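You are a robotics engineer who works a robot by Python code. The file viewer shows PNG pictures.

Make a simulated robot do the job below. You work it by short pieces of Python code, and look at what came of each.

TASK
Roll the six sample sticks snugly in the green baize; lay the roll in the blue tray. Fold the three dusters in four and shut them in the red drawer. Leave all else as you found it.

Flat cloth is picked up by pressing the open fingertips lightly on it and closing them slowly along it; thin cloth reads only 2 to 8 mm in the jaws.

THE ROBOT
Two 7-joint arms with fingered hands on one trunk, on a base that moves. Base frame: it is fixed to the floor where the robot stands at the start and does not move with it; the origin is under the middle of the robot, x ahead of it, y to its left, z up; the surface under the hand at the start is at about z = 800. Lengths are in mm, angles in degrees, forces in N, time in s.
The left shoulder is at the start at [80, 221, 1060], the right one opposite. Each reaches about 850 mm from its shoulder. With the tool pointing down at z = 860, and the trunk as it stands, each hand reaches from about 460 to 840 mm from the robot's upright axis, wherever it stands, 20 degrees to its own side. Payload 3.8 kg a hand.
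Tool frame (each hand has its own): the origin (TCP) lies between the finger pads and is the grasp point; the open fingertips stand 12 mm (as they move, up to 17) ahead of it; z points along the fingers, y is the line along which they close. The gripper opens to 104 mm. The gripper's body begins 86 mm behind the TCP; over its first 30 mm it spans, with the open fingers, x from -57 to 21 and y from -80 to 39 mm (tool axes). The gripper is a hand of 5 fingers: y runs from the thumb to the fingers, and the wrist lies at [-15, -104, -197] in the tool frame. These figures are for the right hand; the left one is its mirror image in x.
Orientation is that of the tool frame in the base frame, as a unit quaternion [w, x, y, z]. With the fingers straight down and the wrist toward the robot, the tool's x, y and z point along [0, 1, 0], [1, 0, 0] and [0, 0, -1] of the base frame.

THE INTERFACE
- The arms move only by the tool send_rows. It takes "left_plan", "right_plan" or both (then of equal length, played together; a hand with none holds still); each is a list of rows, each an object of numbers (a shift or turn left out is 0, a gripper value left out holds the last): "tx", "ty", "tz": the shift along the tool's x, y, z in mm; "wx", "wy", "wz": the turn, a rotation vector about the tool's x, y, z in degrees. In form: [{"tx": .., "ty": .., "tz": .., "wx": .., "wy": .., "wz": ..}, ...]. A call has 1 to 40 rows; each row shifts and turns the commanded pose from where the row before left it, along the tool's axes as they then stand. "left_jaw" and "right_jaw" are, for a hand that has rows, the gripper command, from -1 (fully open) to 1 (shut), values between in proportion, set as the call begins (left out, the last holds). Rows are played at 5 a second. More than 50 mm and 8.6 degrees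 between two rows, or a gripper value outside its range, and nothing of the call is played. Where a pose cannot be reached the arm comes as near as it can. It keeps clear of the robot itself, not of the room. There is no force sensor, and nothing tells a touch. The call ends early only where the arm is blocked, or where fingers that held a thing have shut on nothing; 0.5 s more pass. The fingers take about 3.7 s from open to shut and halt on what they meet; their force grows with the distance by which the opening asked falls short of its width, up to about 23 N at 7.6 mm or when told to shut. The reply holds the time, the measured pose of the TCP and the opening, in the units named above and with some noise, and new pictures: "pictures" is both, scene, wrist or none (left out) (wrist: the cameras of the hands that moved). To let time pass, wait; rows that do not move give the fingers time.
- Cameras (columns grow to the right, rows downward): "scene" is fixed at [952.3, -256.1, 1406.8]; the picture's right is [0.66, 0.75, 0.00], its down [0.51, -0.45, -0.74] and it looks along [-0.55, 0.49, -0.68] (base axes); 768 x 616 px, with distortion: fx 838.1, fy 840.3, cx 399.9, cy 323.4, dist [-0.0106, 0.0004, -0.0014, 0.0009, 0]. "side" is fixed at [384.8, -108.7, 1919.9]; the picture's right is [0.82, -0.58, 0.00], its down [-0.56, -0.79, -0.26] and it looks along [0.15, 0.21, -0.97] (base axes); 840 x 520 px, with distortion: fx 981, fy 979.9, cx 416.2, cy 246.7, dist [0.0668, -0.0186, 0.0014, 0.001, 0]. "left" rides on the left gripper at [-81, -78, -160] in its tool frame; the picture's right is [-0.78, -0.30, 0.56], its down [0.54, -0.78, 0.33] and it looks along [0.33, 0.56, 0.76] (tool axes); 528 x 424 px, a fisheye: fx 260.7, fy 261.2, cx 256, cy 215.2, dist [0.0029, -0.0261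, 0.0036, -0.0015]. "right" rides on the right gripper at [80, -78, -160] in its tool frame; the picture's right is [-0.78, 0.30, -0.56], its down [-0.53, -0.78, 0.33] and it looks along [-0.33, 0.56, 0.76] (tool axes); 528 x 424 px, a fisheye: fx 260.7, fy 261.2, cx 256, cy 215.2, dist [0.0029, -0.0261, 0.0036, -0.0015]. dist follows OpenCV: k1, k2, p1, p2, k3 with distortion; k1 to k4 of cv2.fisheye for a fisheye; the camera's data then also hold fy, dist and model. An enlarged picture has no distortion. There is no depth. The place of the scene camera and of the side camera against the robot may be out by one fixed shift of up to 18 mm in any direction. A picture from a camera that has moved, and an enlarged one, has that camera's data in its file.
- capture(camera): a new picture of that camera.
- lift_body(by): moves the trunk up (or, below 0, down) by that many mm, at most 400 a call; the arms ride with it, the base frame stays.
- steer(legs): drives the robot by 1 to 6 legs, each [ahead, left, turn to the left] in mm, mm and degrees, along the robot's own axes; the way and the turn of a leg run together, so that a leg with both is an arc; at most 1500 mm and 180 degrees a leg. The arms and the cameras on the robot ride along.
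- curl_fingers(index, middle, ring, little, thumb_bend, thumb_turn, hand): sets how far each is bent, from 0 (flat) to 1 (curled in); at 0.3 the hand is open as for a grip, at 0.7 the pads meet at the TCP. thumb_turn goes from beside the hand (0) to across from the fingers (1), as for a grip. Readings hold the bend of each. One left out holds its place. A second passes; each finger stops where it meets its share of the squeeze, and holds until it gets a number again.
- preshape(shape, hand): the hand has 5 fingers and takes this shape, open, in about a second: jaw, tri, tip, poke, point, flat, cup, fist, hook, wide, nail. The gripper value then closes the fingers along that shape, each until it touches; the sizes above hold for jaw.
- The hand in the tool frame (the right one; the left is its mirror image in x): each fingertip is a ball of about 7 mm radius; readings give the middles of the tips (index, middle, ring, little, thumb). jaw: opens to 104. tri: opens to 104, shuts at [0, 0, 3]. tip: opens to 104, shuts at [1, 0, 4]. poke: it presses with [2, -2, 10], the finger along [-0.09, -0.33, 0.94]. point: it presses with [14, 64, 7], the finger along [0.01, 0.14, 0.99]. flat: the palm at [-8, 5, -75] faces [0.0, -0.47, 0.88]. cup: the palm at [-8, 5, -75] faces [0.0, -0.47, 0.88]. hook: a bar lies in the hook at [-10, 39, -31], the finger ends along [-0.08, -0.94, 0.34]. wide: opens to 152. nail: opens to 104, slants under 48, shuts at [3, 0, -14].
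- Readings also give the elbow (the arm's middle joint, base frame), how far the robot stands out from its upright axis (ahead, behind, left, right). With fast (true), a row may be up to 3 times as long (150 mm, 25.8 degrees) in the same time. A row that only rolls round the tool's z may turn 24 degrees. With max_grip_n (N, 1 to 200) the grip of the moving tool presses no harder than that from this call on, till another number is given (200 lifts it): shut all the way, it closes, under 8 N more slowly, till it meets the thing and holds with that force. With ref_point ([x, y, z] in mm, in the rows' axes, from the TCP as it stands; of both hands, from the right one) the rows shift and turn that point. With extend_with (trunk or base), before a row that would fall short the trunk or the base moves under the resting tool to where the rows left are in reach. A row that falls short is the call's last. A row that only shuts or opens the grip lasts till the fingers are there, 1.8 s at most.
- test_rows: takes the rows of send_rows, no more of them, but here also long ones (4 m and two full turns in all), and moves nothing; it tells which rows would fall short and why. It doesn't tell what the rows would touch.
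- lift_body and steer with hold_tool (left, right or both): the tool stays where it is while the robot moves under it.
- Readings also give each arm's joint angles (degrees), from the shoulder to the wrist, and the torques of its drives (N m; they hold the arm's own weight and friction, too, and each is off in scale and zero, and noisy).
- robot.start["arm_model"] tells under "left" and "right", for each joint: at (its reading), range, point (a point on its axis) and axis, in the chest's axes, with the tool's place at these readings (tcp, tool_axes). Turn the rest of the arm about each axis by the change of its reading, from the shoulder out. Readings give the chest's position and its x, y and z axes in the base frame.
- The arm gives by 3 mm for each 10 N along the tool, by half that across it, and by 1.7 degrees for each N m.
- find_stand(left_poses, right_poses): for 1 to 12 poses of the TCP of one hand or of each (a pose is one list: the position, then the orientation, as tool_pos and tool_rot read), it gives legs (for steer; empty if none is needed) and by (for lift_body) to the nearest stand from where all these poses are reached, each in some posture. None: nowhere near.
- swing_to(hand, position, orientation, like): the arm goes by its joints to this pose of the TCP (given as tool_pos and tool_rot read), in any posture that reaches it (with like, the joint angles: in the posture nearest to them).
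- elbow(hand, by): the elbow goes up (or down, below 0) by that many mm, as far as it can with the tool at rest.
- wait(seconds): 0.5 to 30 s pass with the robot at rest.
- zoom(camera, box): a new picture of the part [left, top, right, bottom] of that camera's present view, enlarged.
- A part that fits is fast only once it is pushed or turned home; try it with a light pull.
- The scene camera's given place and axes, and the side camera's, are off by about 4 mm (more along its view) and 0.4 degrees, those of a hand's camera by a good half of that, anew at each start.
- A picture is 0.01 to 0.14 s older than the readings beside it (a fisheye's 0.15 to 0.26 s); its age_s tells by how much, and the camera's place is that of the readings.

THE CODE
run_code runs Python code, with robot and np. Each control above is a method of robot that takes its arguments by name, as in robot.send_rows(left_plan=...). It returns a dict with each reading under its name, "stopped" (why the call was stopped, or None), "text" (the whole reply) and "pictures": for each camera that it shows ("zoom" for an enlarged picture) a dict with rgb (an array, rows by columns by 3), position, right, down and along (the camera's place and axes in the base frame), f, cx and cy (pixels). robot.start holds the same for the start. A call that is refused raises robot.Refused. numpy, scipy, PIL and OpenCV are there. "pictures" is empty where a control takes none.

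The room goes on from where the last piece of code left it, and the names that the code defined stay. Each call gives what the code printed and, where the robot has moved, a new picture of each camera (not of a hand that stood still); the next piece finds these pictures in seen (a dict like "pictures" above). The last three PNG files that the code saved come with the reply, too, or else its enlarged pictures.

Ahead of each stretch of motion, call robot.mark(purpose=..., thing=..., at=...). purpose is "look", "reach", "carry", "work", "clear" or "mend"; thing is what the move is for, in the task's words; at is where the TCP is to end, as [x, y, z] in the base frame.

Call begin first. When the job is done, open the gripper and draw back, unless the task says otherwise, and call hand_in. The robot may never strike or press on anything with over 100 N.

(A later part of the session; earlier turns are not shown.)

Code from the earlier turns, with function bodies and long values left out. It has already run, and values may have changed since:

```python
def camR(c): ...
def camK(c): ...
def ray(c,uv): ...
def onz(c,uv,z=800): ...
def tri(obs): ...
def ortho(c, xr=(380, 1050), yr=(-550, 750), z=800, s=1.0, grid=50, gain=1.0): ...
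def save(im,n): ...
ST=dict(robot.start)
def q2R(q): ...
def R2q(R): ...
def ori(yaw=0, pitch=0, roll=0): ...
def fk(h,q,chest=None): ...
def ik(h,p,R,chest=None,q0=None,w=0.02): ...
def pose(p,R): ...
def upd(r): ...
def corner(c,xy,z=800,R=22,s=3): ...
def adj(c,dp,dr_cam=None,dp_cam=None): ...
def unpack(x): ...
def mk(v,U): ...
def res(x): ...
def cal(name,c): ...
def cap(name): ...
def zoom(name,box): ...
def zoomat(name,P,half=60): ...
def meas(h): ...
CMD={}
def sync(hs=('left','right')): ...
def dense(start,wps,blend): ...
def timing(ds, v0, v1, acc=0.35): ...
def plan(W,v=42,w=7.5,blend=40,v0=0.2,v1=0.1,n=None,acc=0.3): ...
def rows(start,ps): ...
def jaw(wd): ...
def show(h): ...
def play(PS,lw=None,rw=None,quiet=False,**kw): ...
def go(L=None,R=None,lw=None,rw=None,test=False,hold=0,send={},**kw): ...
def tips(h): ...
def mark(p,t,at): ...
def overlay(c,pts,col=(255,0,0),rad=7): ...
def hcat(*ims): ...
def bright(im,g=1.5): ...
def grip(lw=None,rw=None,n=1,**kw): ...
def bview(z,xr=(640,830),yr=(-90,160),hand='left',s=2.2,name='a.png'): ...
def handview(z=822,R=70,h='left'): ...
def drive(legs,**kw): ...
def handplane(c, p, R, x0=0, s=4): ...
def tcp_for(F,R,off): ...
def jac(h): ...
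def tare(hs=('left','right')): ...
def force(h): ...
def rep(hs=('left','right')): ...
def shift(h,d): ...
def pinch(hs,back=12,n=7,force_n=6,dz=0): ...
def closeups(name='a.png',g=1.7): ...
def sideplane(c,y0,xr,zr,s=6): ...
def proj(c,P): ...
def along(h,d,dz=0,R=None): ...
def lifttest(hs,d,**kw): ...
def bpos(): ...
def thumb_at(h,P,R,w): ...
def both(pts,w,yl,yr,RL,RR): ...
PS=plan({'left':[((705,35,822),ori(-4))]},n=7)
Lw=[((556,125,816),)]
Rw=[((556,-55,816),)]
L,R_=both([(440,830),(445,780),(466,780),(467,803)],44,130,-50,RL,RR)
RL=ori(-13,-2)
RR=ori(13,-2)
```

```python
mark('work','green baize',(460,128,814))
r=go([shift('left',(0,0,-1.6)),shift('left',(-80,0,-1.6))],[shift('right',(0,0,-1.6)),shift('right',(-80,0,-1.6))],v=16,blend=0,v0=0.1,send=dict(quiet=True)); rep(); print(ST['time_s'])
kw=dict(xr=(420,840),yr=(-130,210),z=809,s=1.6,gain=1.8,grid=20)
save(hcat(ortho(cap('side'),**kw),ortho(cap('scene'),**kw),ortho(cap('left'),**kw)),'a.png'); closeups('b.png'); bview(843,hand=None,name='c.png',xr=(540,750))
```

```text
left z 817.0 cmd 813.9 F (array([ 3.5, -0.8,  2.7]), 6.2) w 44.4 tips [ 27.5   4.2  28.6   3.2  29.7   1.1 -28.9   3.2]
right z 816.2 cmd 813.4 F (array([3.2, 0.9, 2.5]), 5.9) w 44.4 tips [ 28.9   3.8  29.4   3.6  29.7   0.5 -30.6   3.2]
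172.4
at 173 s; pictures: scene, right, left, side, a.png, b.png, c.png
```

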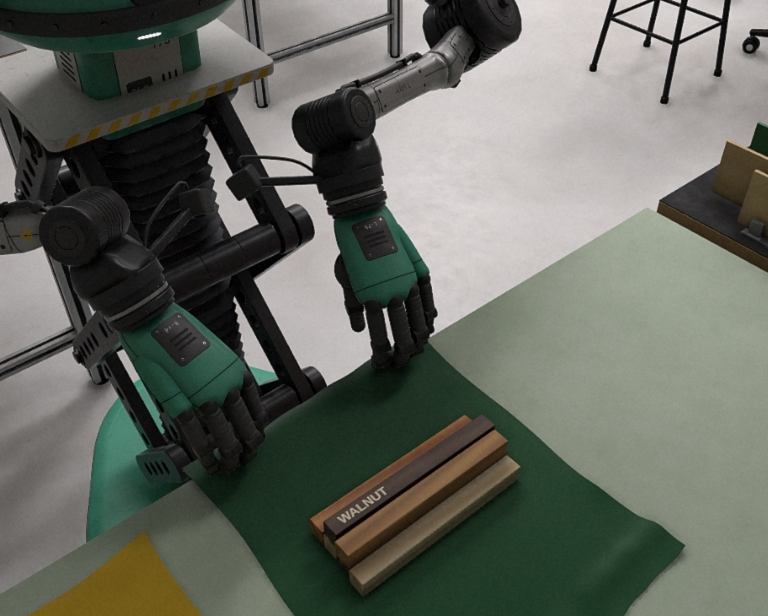

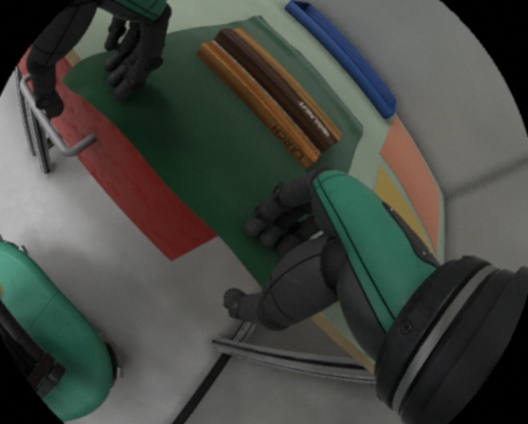

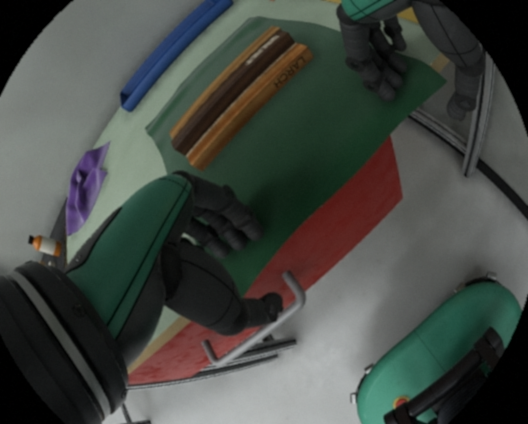

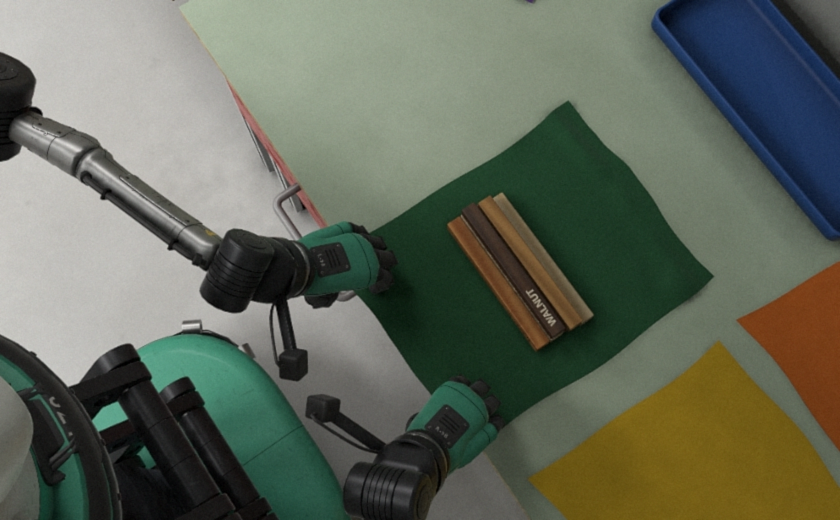

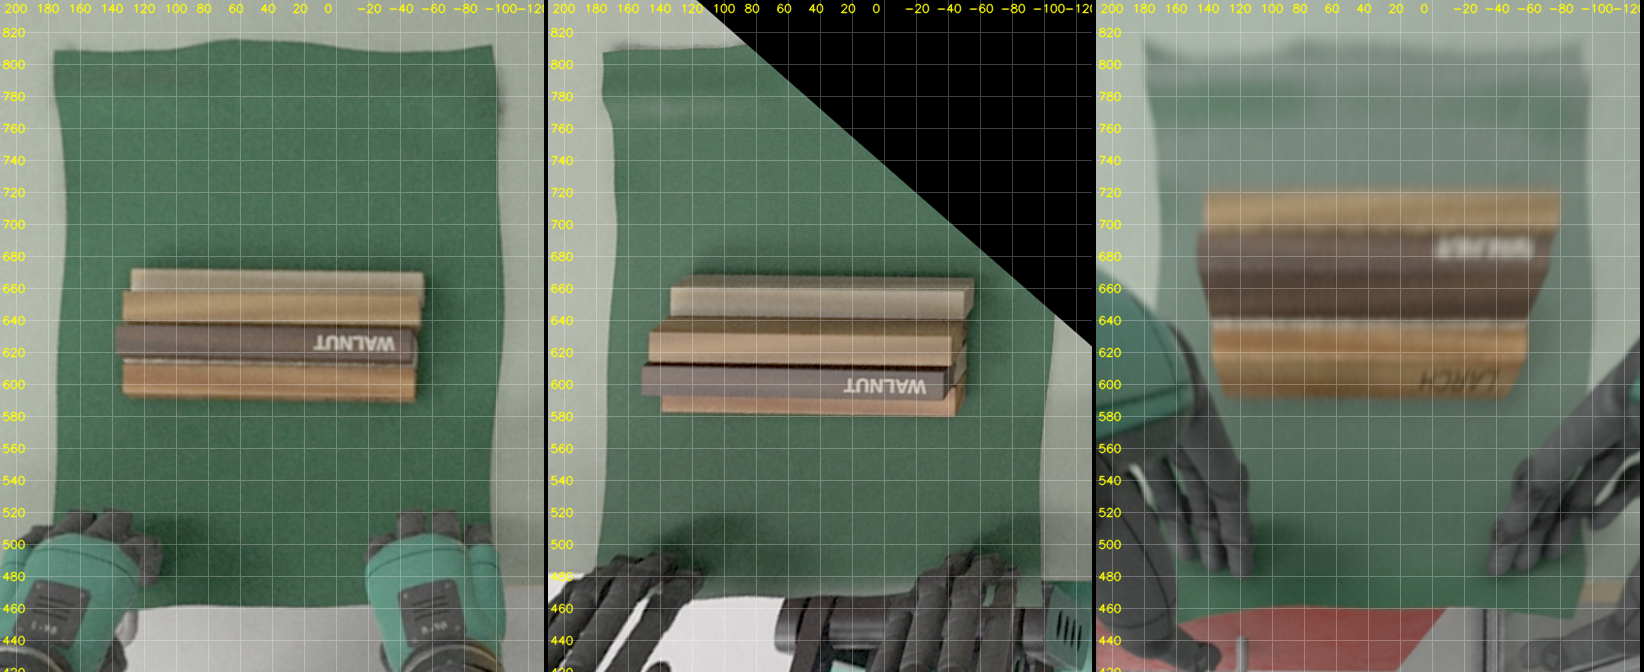

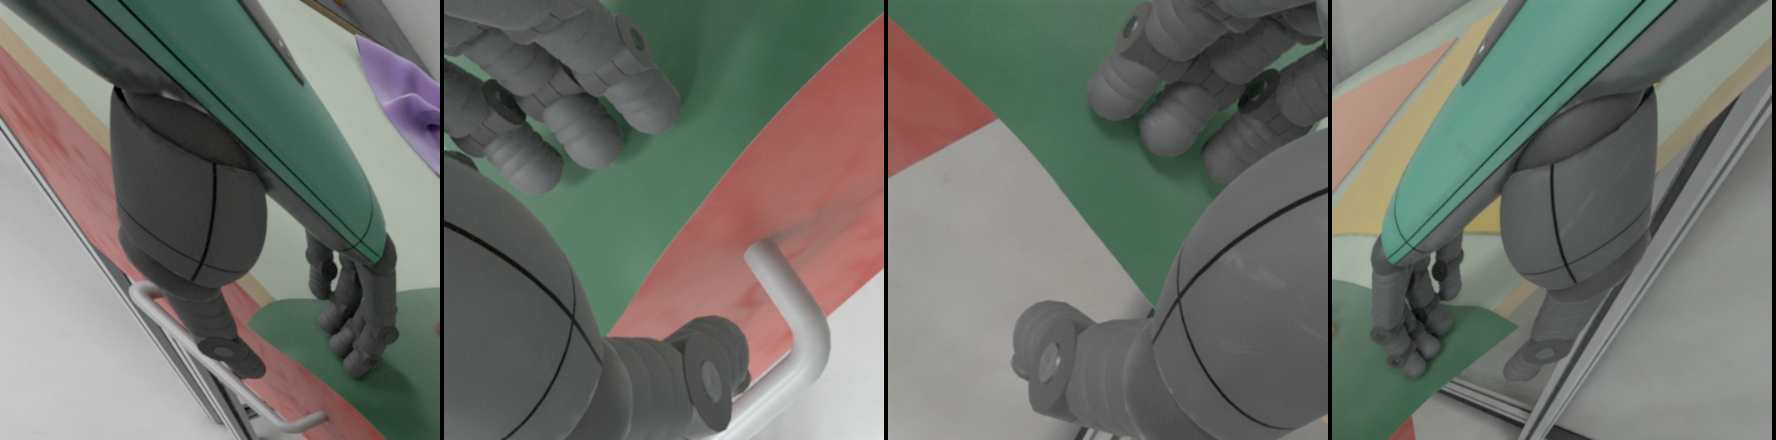

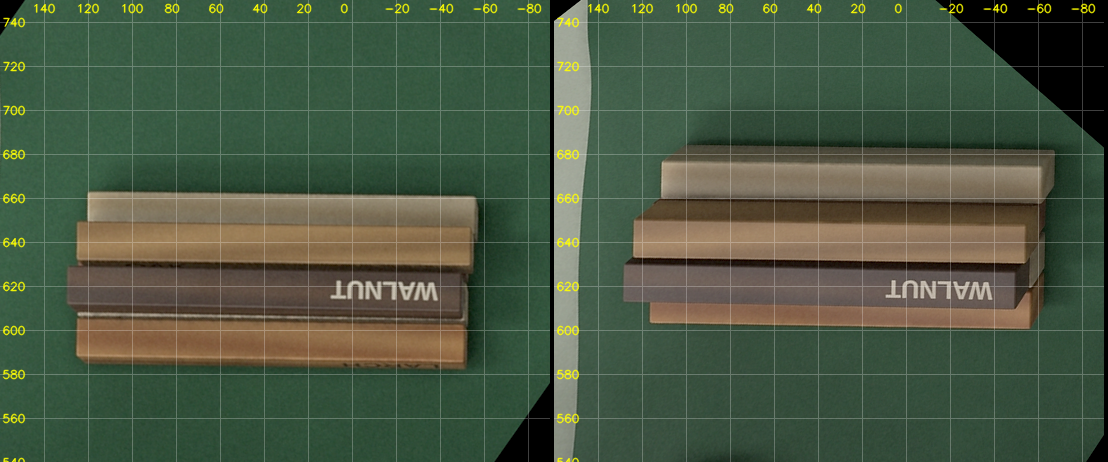

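```python
RL=ori(-14,45); RR=ori(14,45)
L,R_=both([(452,778.5)],44,134,-54,RL,RR)
FO=(0,29,3.5)
midL=[(tcp_for((489,127,818),ori(-13,0),FO),ori(-13,0)),(tcp_for((492,126,819),ori(-13.5,22),FO),ori(-13.5,22))]
midR=[(tcp_for((487,-47,818),ori(13,0),FO),ori(13,0)),(tcp_for((490,-46,819),ori(13.5,22),FO),ori(13.5,22))]
t=go(midL+L,midR+R_,test=True,blend=3)
if 'short' not in t:
    mark('reach','green baize',L[0][0]); r=go(midL+L,midR+R_,blend=3,v=15,w=7)
    TL=tips('left'); TR=tips('right'); print(TL[[0,4]],TR[[0,4]]); closeups('b.png')
    A=[zoomat('scene',TL[0],45),zoomat('side',TL[0],40),zoomat('scene',TR[0],45),zoomat('side',TR[0],40)]
    save(bright(hcat(overlay(A[0],TL),overlay(A[1],TL)),1.7),'a.png'); save(bright(hcat(overlay(A[2],TR),overlay(A[3],TR)),1.7),'c.png')
```

```text
9 every row is in reach
left fingertips at the last pose, as now bent (base frame): [[492.0, 117.0, 819.0], [496.0, 133.0, 820.0], [500.0, 150.0, 822.0], [495.0, 167.0, 832.0], [453.0, 133.0, 778.0]]
right fingertips at the last pose, as now bent (base frame): [[491.0, -38.0, 820.0], [495.0, -54.0, 820.0], [498.0, -71.0, 823.0], [493.0, -88.0, 832.0], [452.0, -54.0, 779.0]]
left pos [471.8 127.7 801.1] err [-1.9 -0.3  1.1] [-0.  -0.2 -0.1] w 44.7 q [ 18.  39. -76. 112. -66. -59. 100.] elb [169.1, 492.0, 967.0] tau [4.9, 0.47, 3.77, 6.83, -0.93, -0.28, 0.01]
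right pos [469.9 -49.4 801.4] err [-2.3  0.1  1.4] [-0.1 -0.1 -0.1] w 44.7 q [-32.  12.  -6. 117. -46.   4.  52.] elb [-46.1, -170.1, 955.7] tau [0.77, 0.28, 1.94, 4.26, 0.12, 0.86, -0.12]
[[492.6 115.9 818.5]
 [454.2 131.7 778.3]] [[491.4 -36.7 818.7]
 [451.1 -54.  777.5]]
at 175 s; pictures: scene, right, left, side, b.png, a.png, c.png
```

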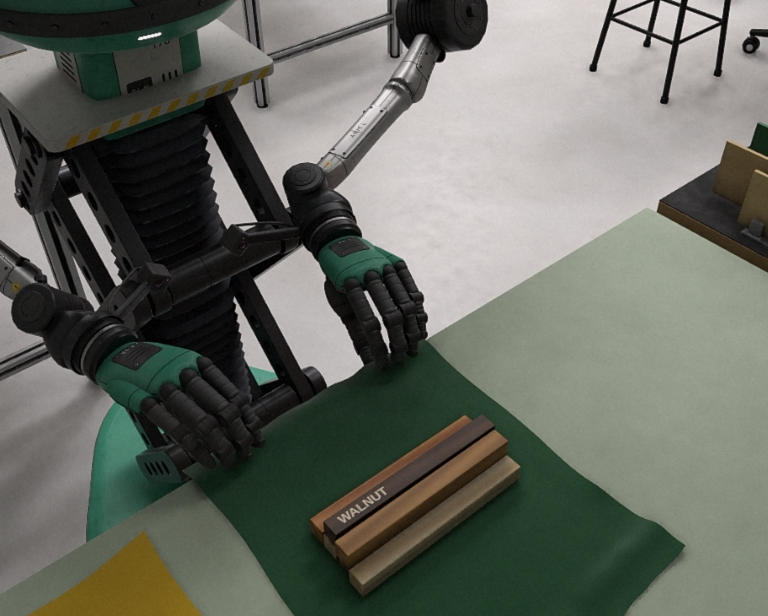

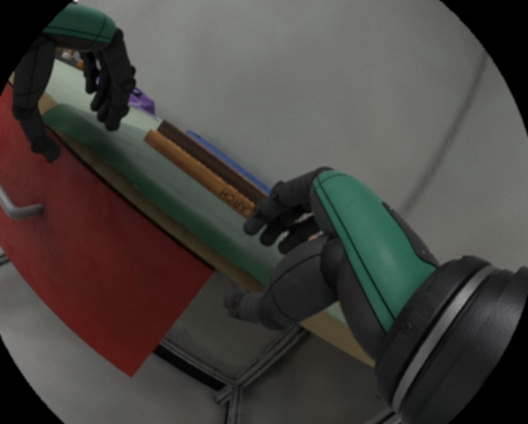

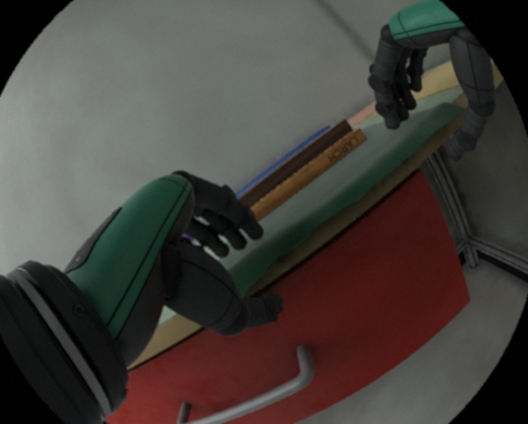

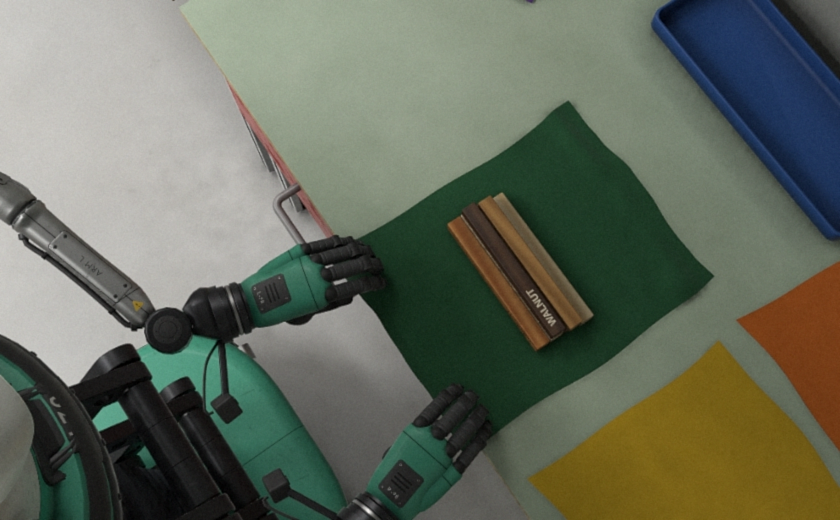

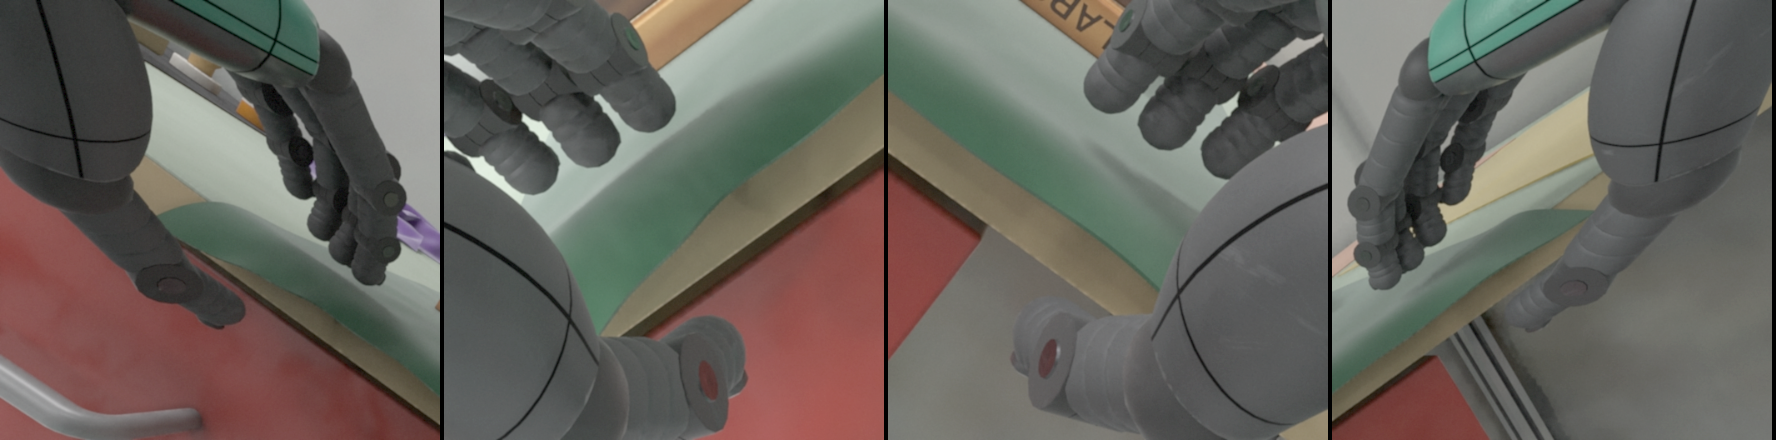

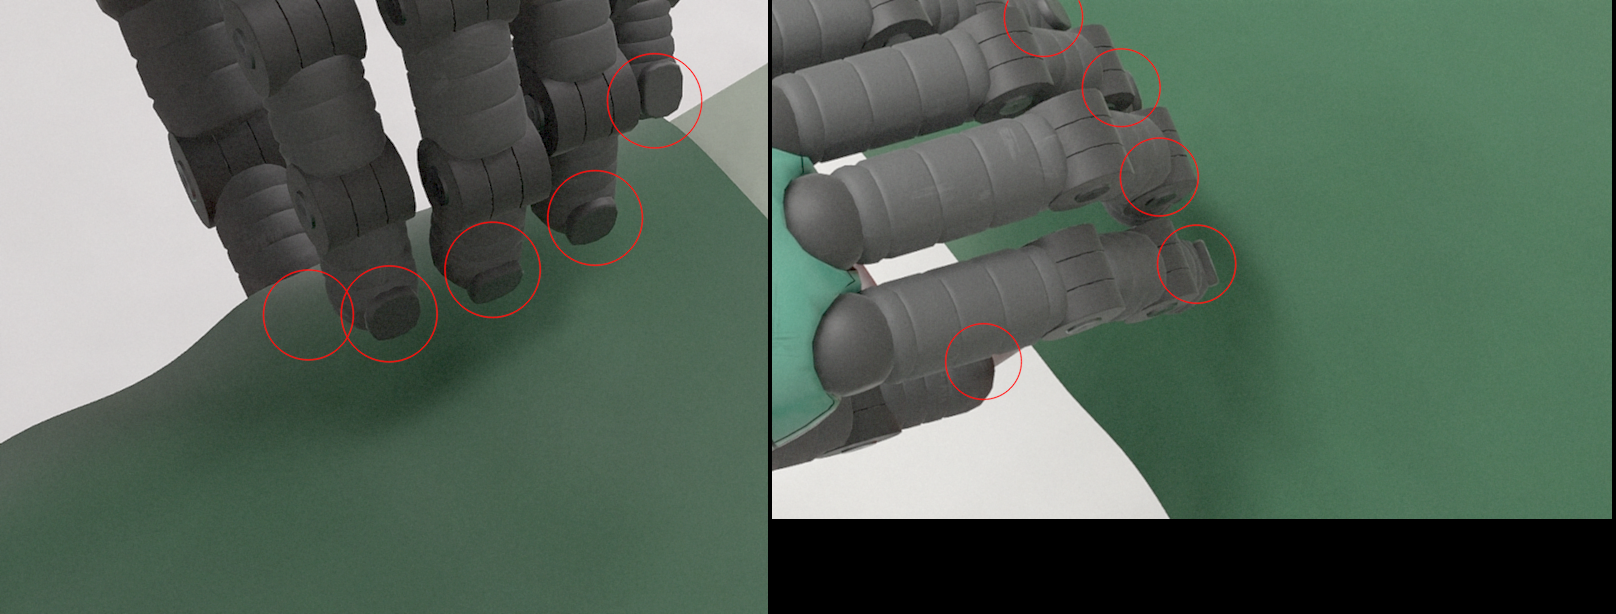

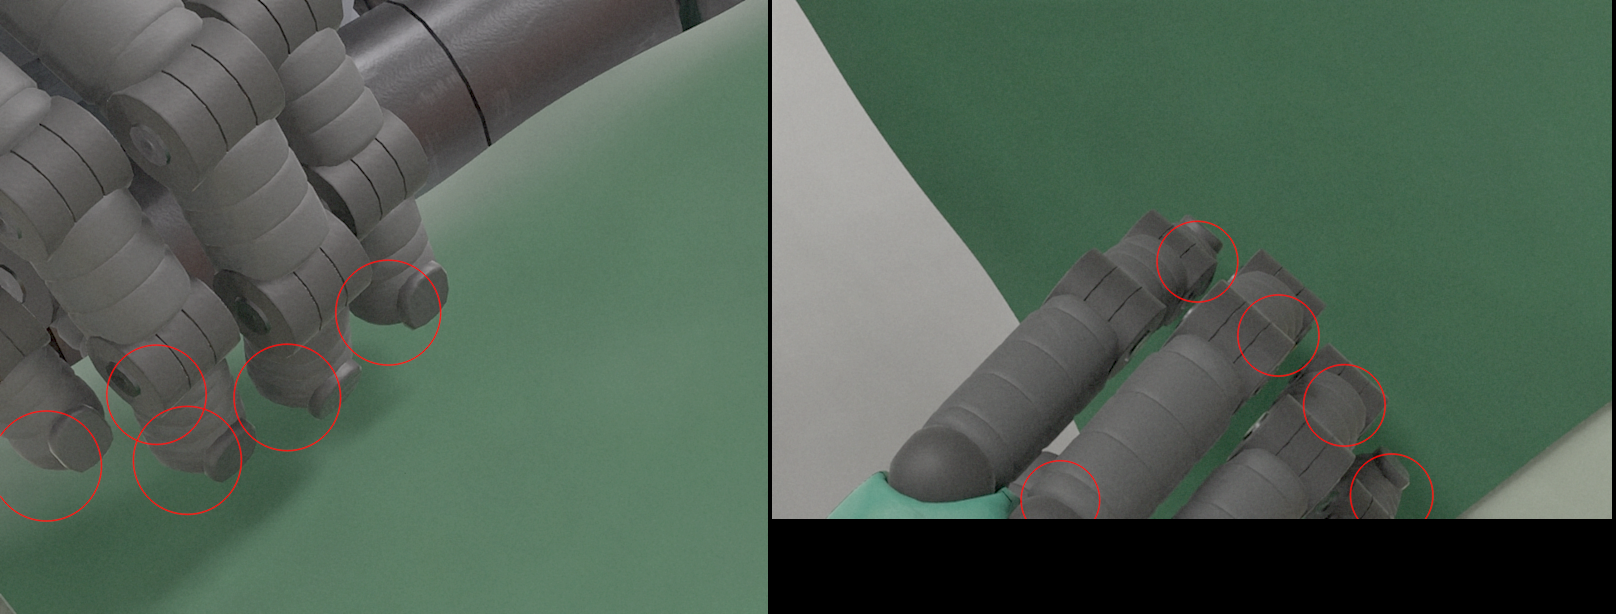

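```python
CMD['left']=(CMD['left'][0]+[-1.9,-0.3,1.1],CMD['left'][1]); CMD['right']=(CMD['right'][0]+[-2.2,0.1,1.3],CMD['right'][1])
OFF={'left':np.array([5,-1,-1.]),'right':np.array([1.5,-1.5,-3.])}
def scoop(ys,Rs,edge,w0=44,z_end=806.5,low=784,tail=None,pre=3,n=8):
    # thumb comes in under the overhang, then rises along the table's edge while the jaw closes
    PS={}
    for h in ys:
        e=edge[h]; a=thumb_at(h,(e-13,ys[h],low),Rs[h],w0); p0=CMD[h][0]
        PS[h]=[(p0+(a[0]-p0)*(i+1)/pre,Rs[h]) for i in range(pre)]
    play(PS,quiet=True)
    for h in ys:
        e=edge[h]; PS[h]=[]
        for i in range(n):
            f=(i+1)/n; wv=max(0,w0-28*(0.2*(i+1)+0.15)); PS[h].append(thumb_at(h,(e-13+3.5*f,ys[h],low+(z_end-low)*min(1,f*1.25)),Rs[h],wv))
        PS[h]+=[PS[h][-1]]*2
    r=play(PS,0 if 'left' in ys else None,0 if 'right' in ys else None,quiet=True,max_grip_n=25); return r
mark('work','green baize',(475,132,813))
r=scoop({'left':134,'right':-54},{'left':RL,'right':RR},{'left':477,'right':475}); rep(); closeups('a.png')
r=go([((488,131,850),ori(-14,42)),((520,131,890),ori(-14,35))],[((485,-53,848),ori(14,42)),((517,-53,888),ori(14,35))],v=26,blend=20,send=dict(quiet=True)); rep(); closeups('b.png'); bview(843,hand=None,name='c.png',xr=(540,750)); print(ST['time_s'])
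```

```text
left z 813.9 cmd 812.9 F (array([15.2, -8. , -6.3]), 1.0) w 0.0 tips [ 2.6  4.   1.5  4.2 -0.1 -0.8 -8.7  3.7]
right z 812.6 cmd 810.9 F (array([16.1,  0.8,  0.6]), 4.6) w 0.0 tips [ 2.3  4.8  2.7  5.4  0.2 -0.4 -5.5  2.9]
left z 890.8 cmd 890.0 F (array([ 6.5, -3.3, -3.2]), 0.1) w 0.0 tips [ 2.6  4.   1.5  4.2 -0.1 -0.8 -8.7  3.7]
right z 888.1 cmd 888.0 F (array([ 8.5,  2.9, -3.1]), 0.7) w 0.0 tips [ 3.1  4.6  2.7  5.4  0.2 -0.4 -4.1  1.1]
181.1
at 181 s; pictures: scene, right, left, side, a.png, b.png, c.png
```

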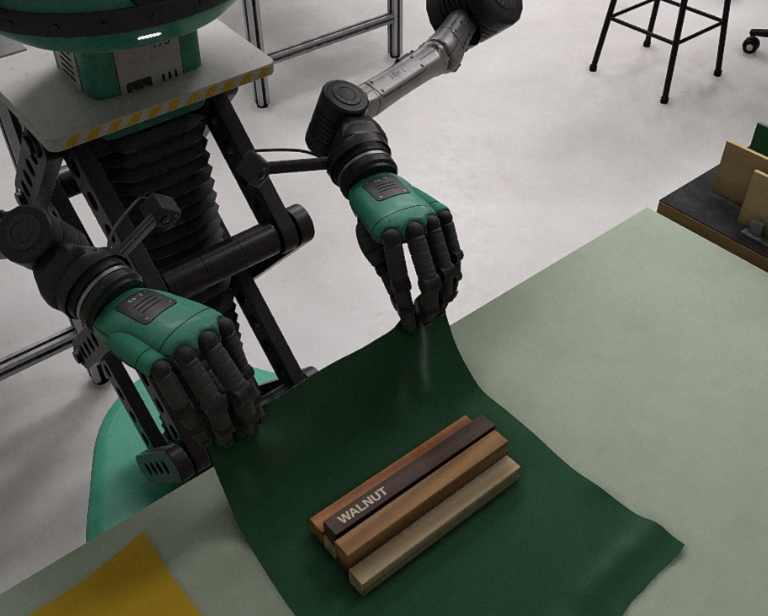

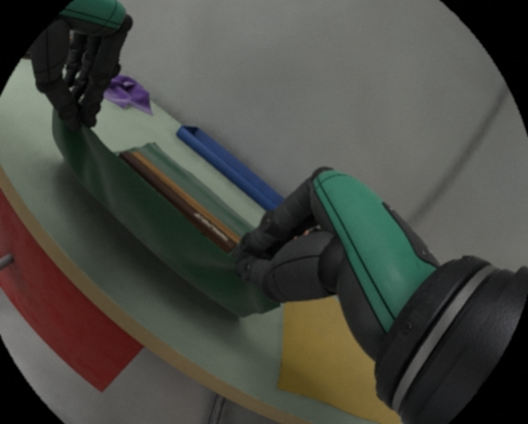

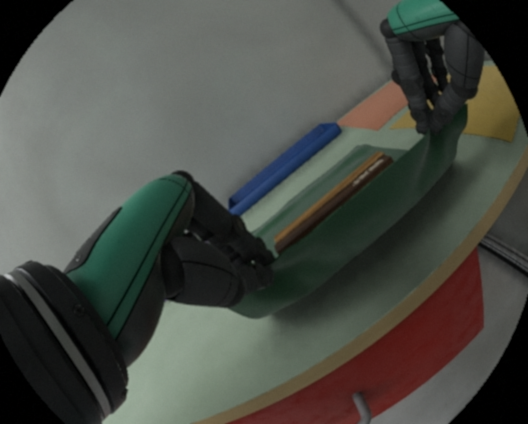

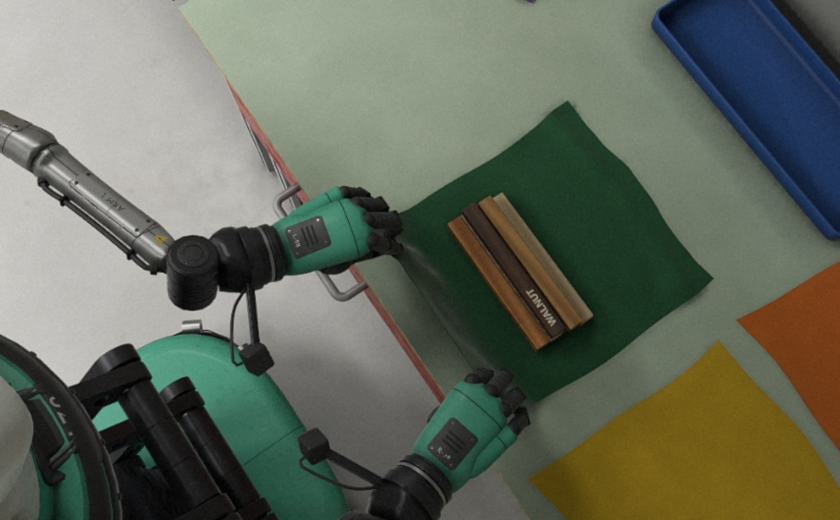

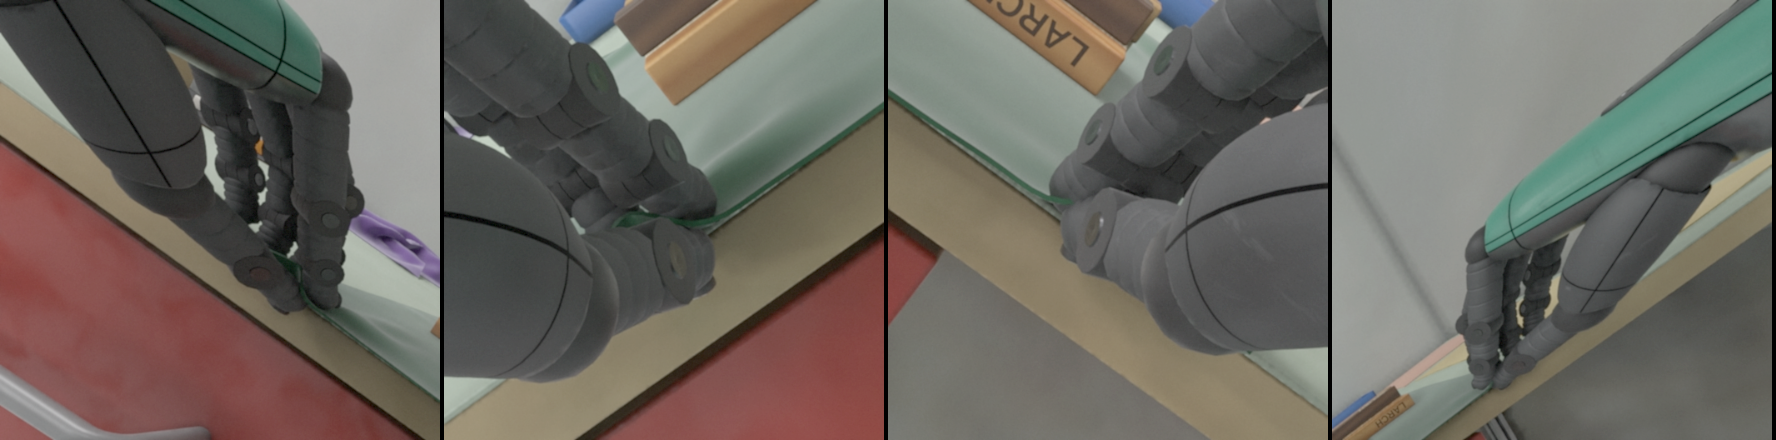

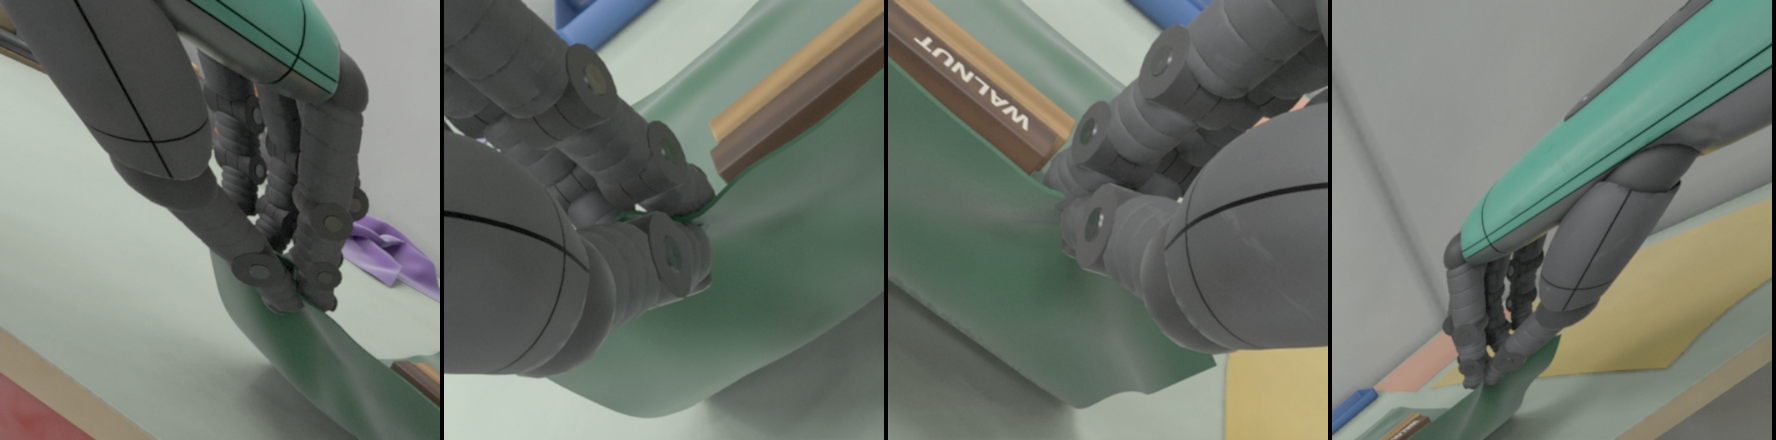

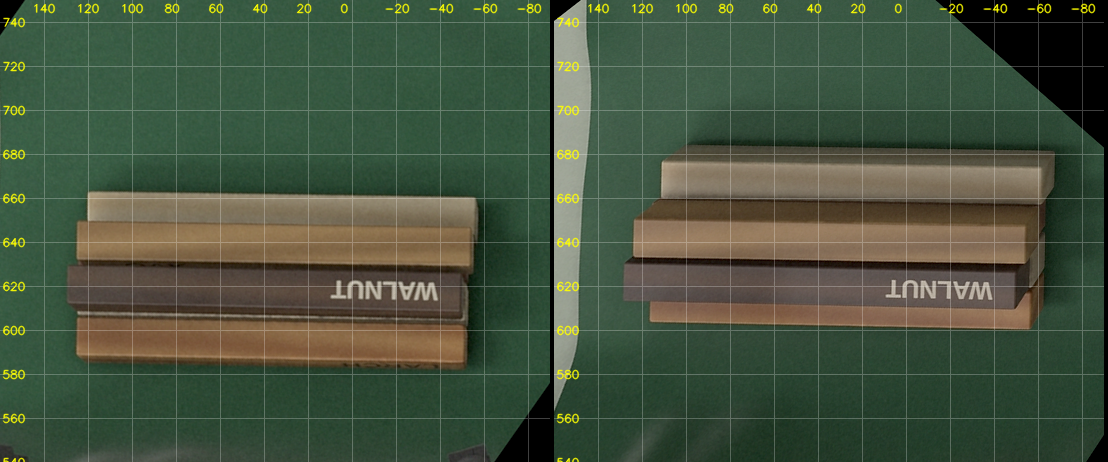

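```python
def pin(h,x,y,z,yaw,pitch):
    R=ori(yaw,pitch); return (tcp_for(np.array([x,y,z],float)+OFF[h],R,(0,0,3.5)),R)
def pins(pts,yl,yr,yaw): return [pin('left',x,yl,z,-yaw,p) for x,z,p in pts],[pin('right',x,yr,z,yaw,p) for x,z,p in pts]
OFF={'left':np.array([4,-1,-1.5]),'right':np.array([1.5,-1,-2.5])}
L,R_=pins([(560,917,26),(612,913,16),(657,897,6),(676,860,-4),(673,843,-8)],132,-52,14)
t=go(L,R_,test=True,v=24,blend=25)
if 'short' not in t:
    mark('work','green baize',L[-1][0]); r=go(L,R_,v=24,blend=25); closeups('b.png'); bview(835,hand=None,name='c.png',xr=(540,750),yr=(-120,190),s=2)
```

```text
12 every row is in reach
left fingertips at the last pose, as now bent (base frame): [[678.0, 125.0, 842.0], [681.0, 142.0, 842.0], [684.0, 159.0, 847.0], [691.0, 172.0, 858.0], [669.0, 134.0, 844.0]]
right fingertips at the last pose, as now bent (base frame): [[674.0, -46.0, 841.0], [679.0, -62.0, 840.0], [681.0, -79.0, 845.0], [689.0, -94.0, 857.0], [671.0, -55.0, 844.0]]
left pos [677.2 130.7 847.1] err [-0.3 -0.2  2.1] [-0.   0.  -0.2] w 0.0 q [ 61.  14. -61.  67.  38. -68.  32.] elb [352.8, 374.0, 1056.0] tau [14.83, 0.37, 6.02, 3.72, -0.92, 0.0, -0.07]
right pos [675.4 -52.5 845.2] err [0.4 0.4 1.2] [ 0.2 -0.1 -0. ] w 0.0 q [ 51.  27. -45.  76.  40. -69.  17.] elb [308.9, -228.9, 1032.0] tau [11.24, 2.0, 6.32, 1.65, -1.06, 0.19, -0.25]
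at 184 s; pictures: scene, right, left, side, b.png, c.png
```

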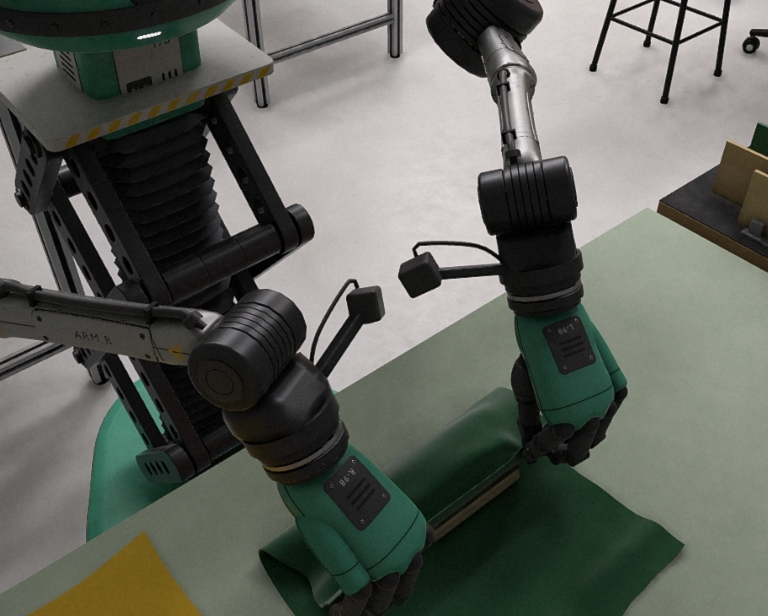

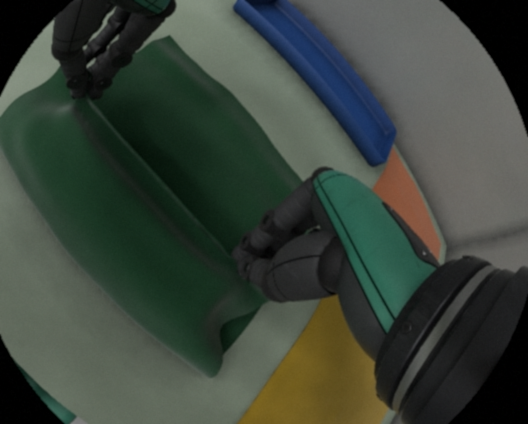

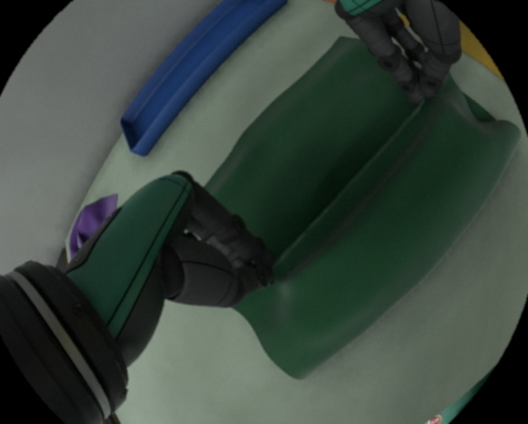

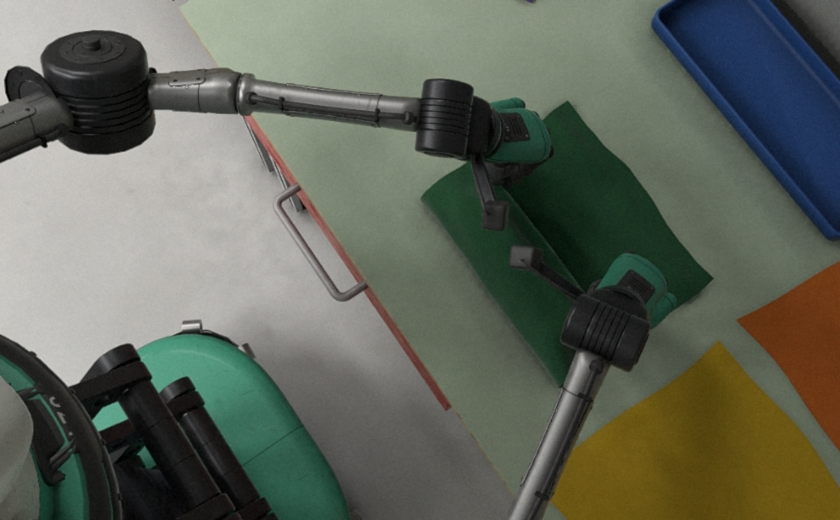

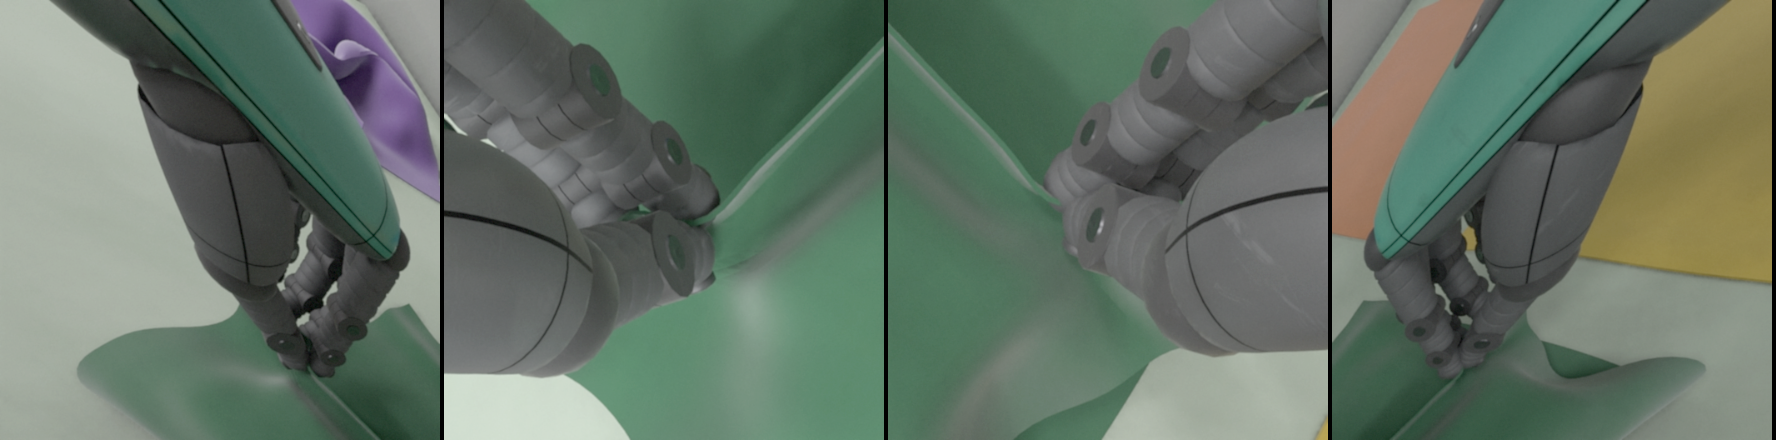

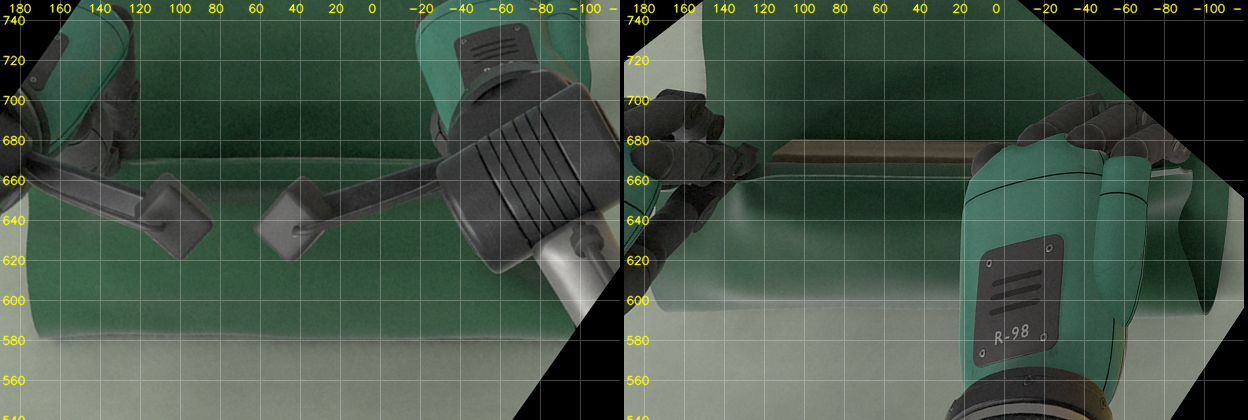

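```python
mark('clear','green baize',(720,131,880))
def rel(pts,w,v=14,blend=8,hold=0,hs=('left','right'),**kw):
    W={h:[(CMD[h][0]+np.array(d,float)*[1,1 if h=='left' else -1,1],) for d in pts] for h in hs}
    PS=plan(W,v=v,blend=blend,**kw)
    for h in PS: PS[h]=[CMD[h]]*hold+PS[h]
    return play(PS,w if 'left' in hs else None,w if 'right' in hs else None,quiet=True)
r=rel([(10,-2,-1),(26,-4,-6),(36,-4,-12),(42,-4,40)],24,v=9,blend=6,hold=1)
closeups('b.png'); bview(830,hand=None,name='c.png',xr=(540,750),yr=(-120,190),s=2); save(bright(zoomat('scene',(650,40,825),150)['rgb'],1.7),'a.png')
```

```text
at 188 s; pictures: scene, right, left, side, b.png, c.png, a.png
```

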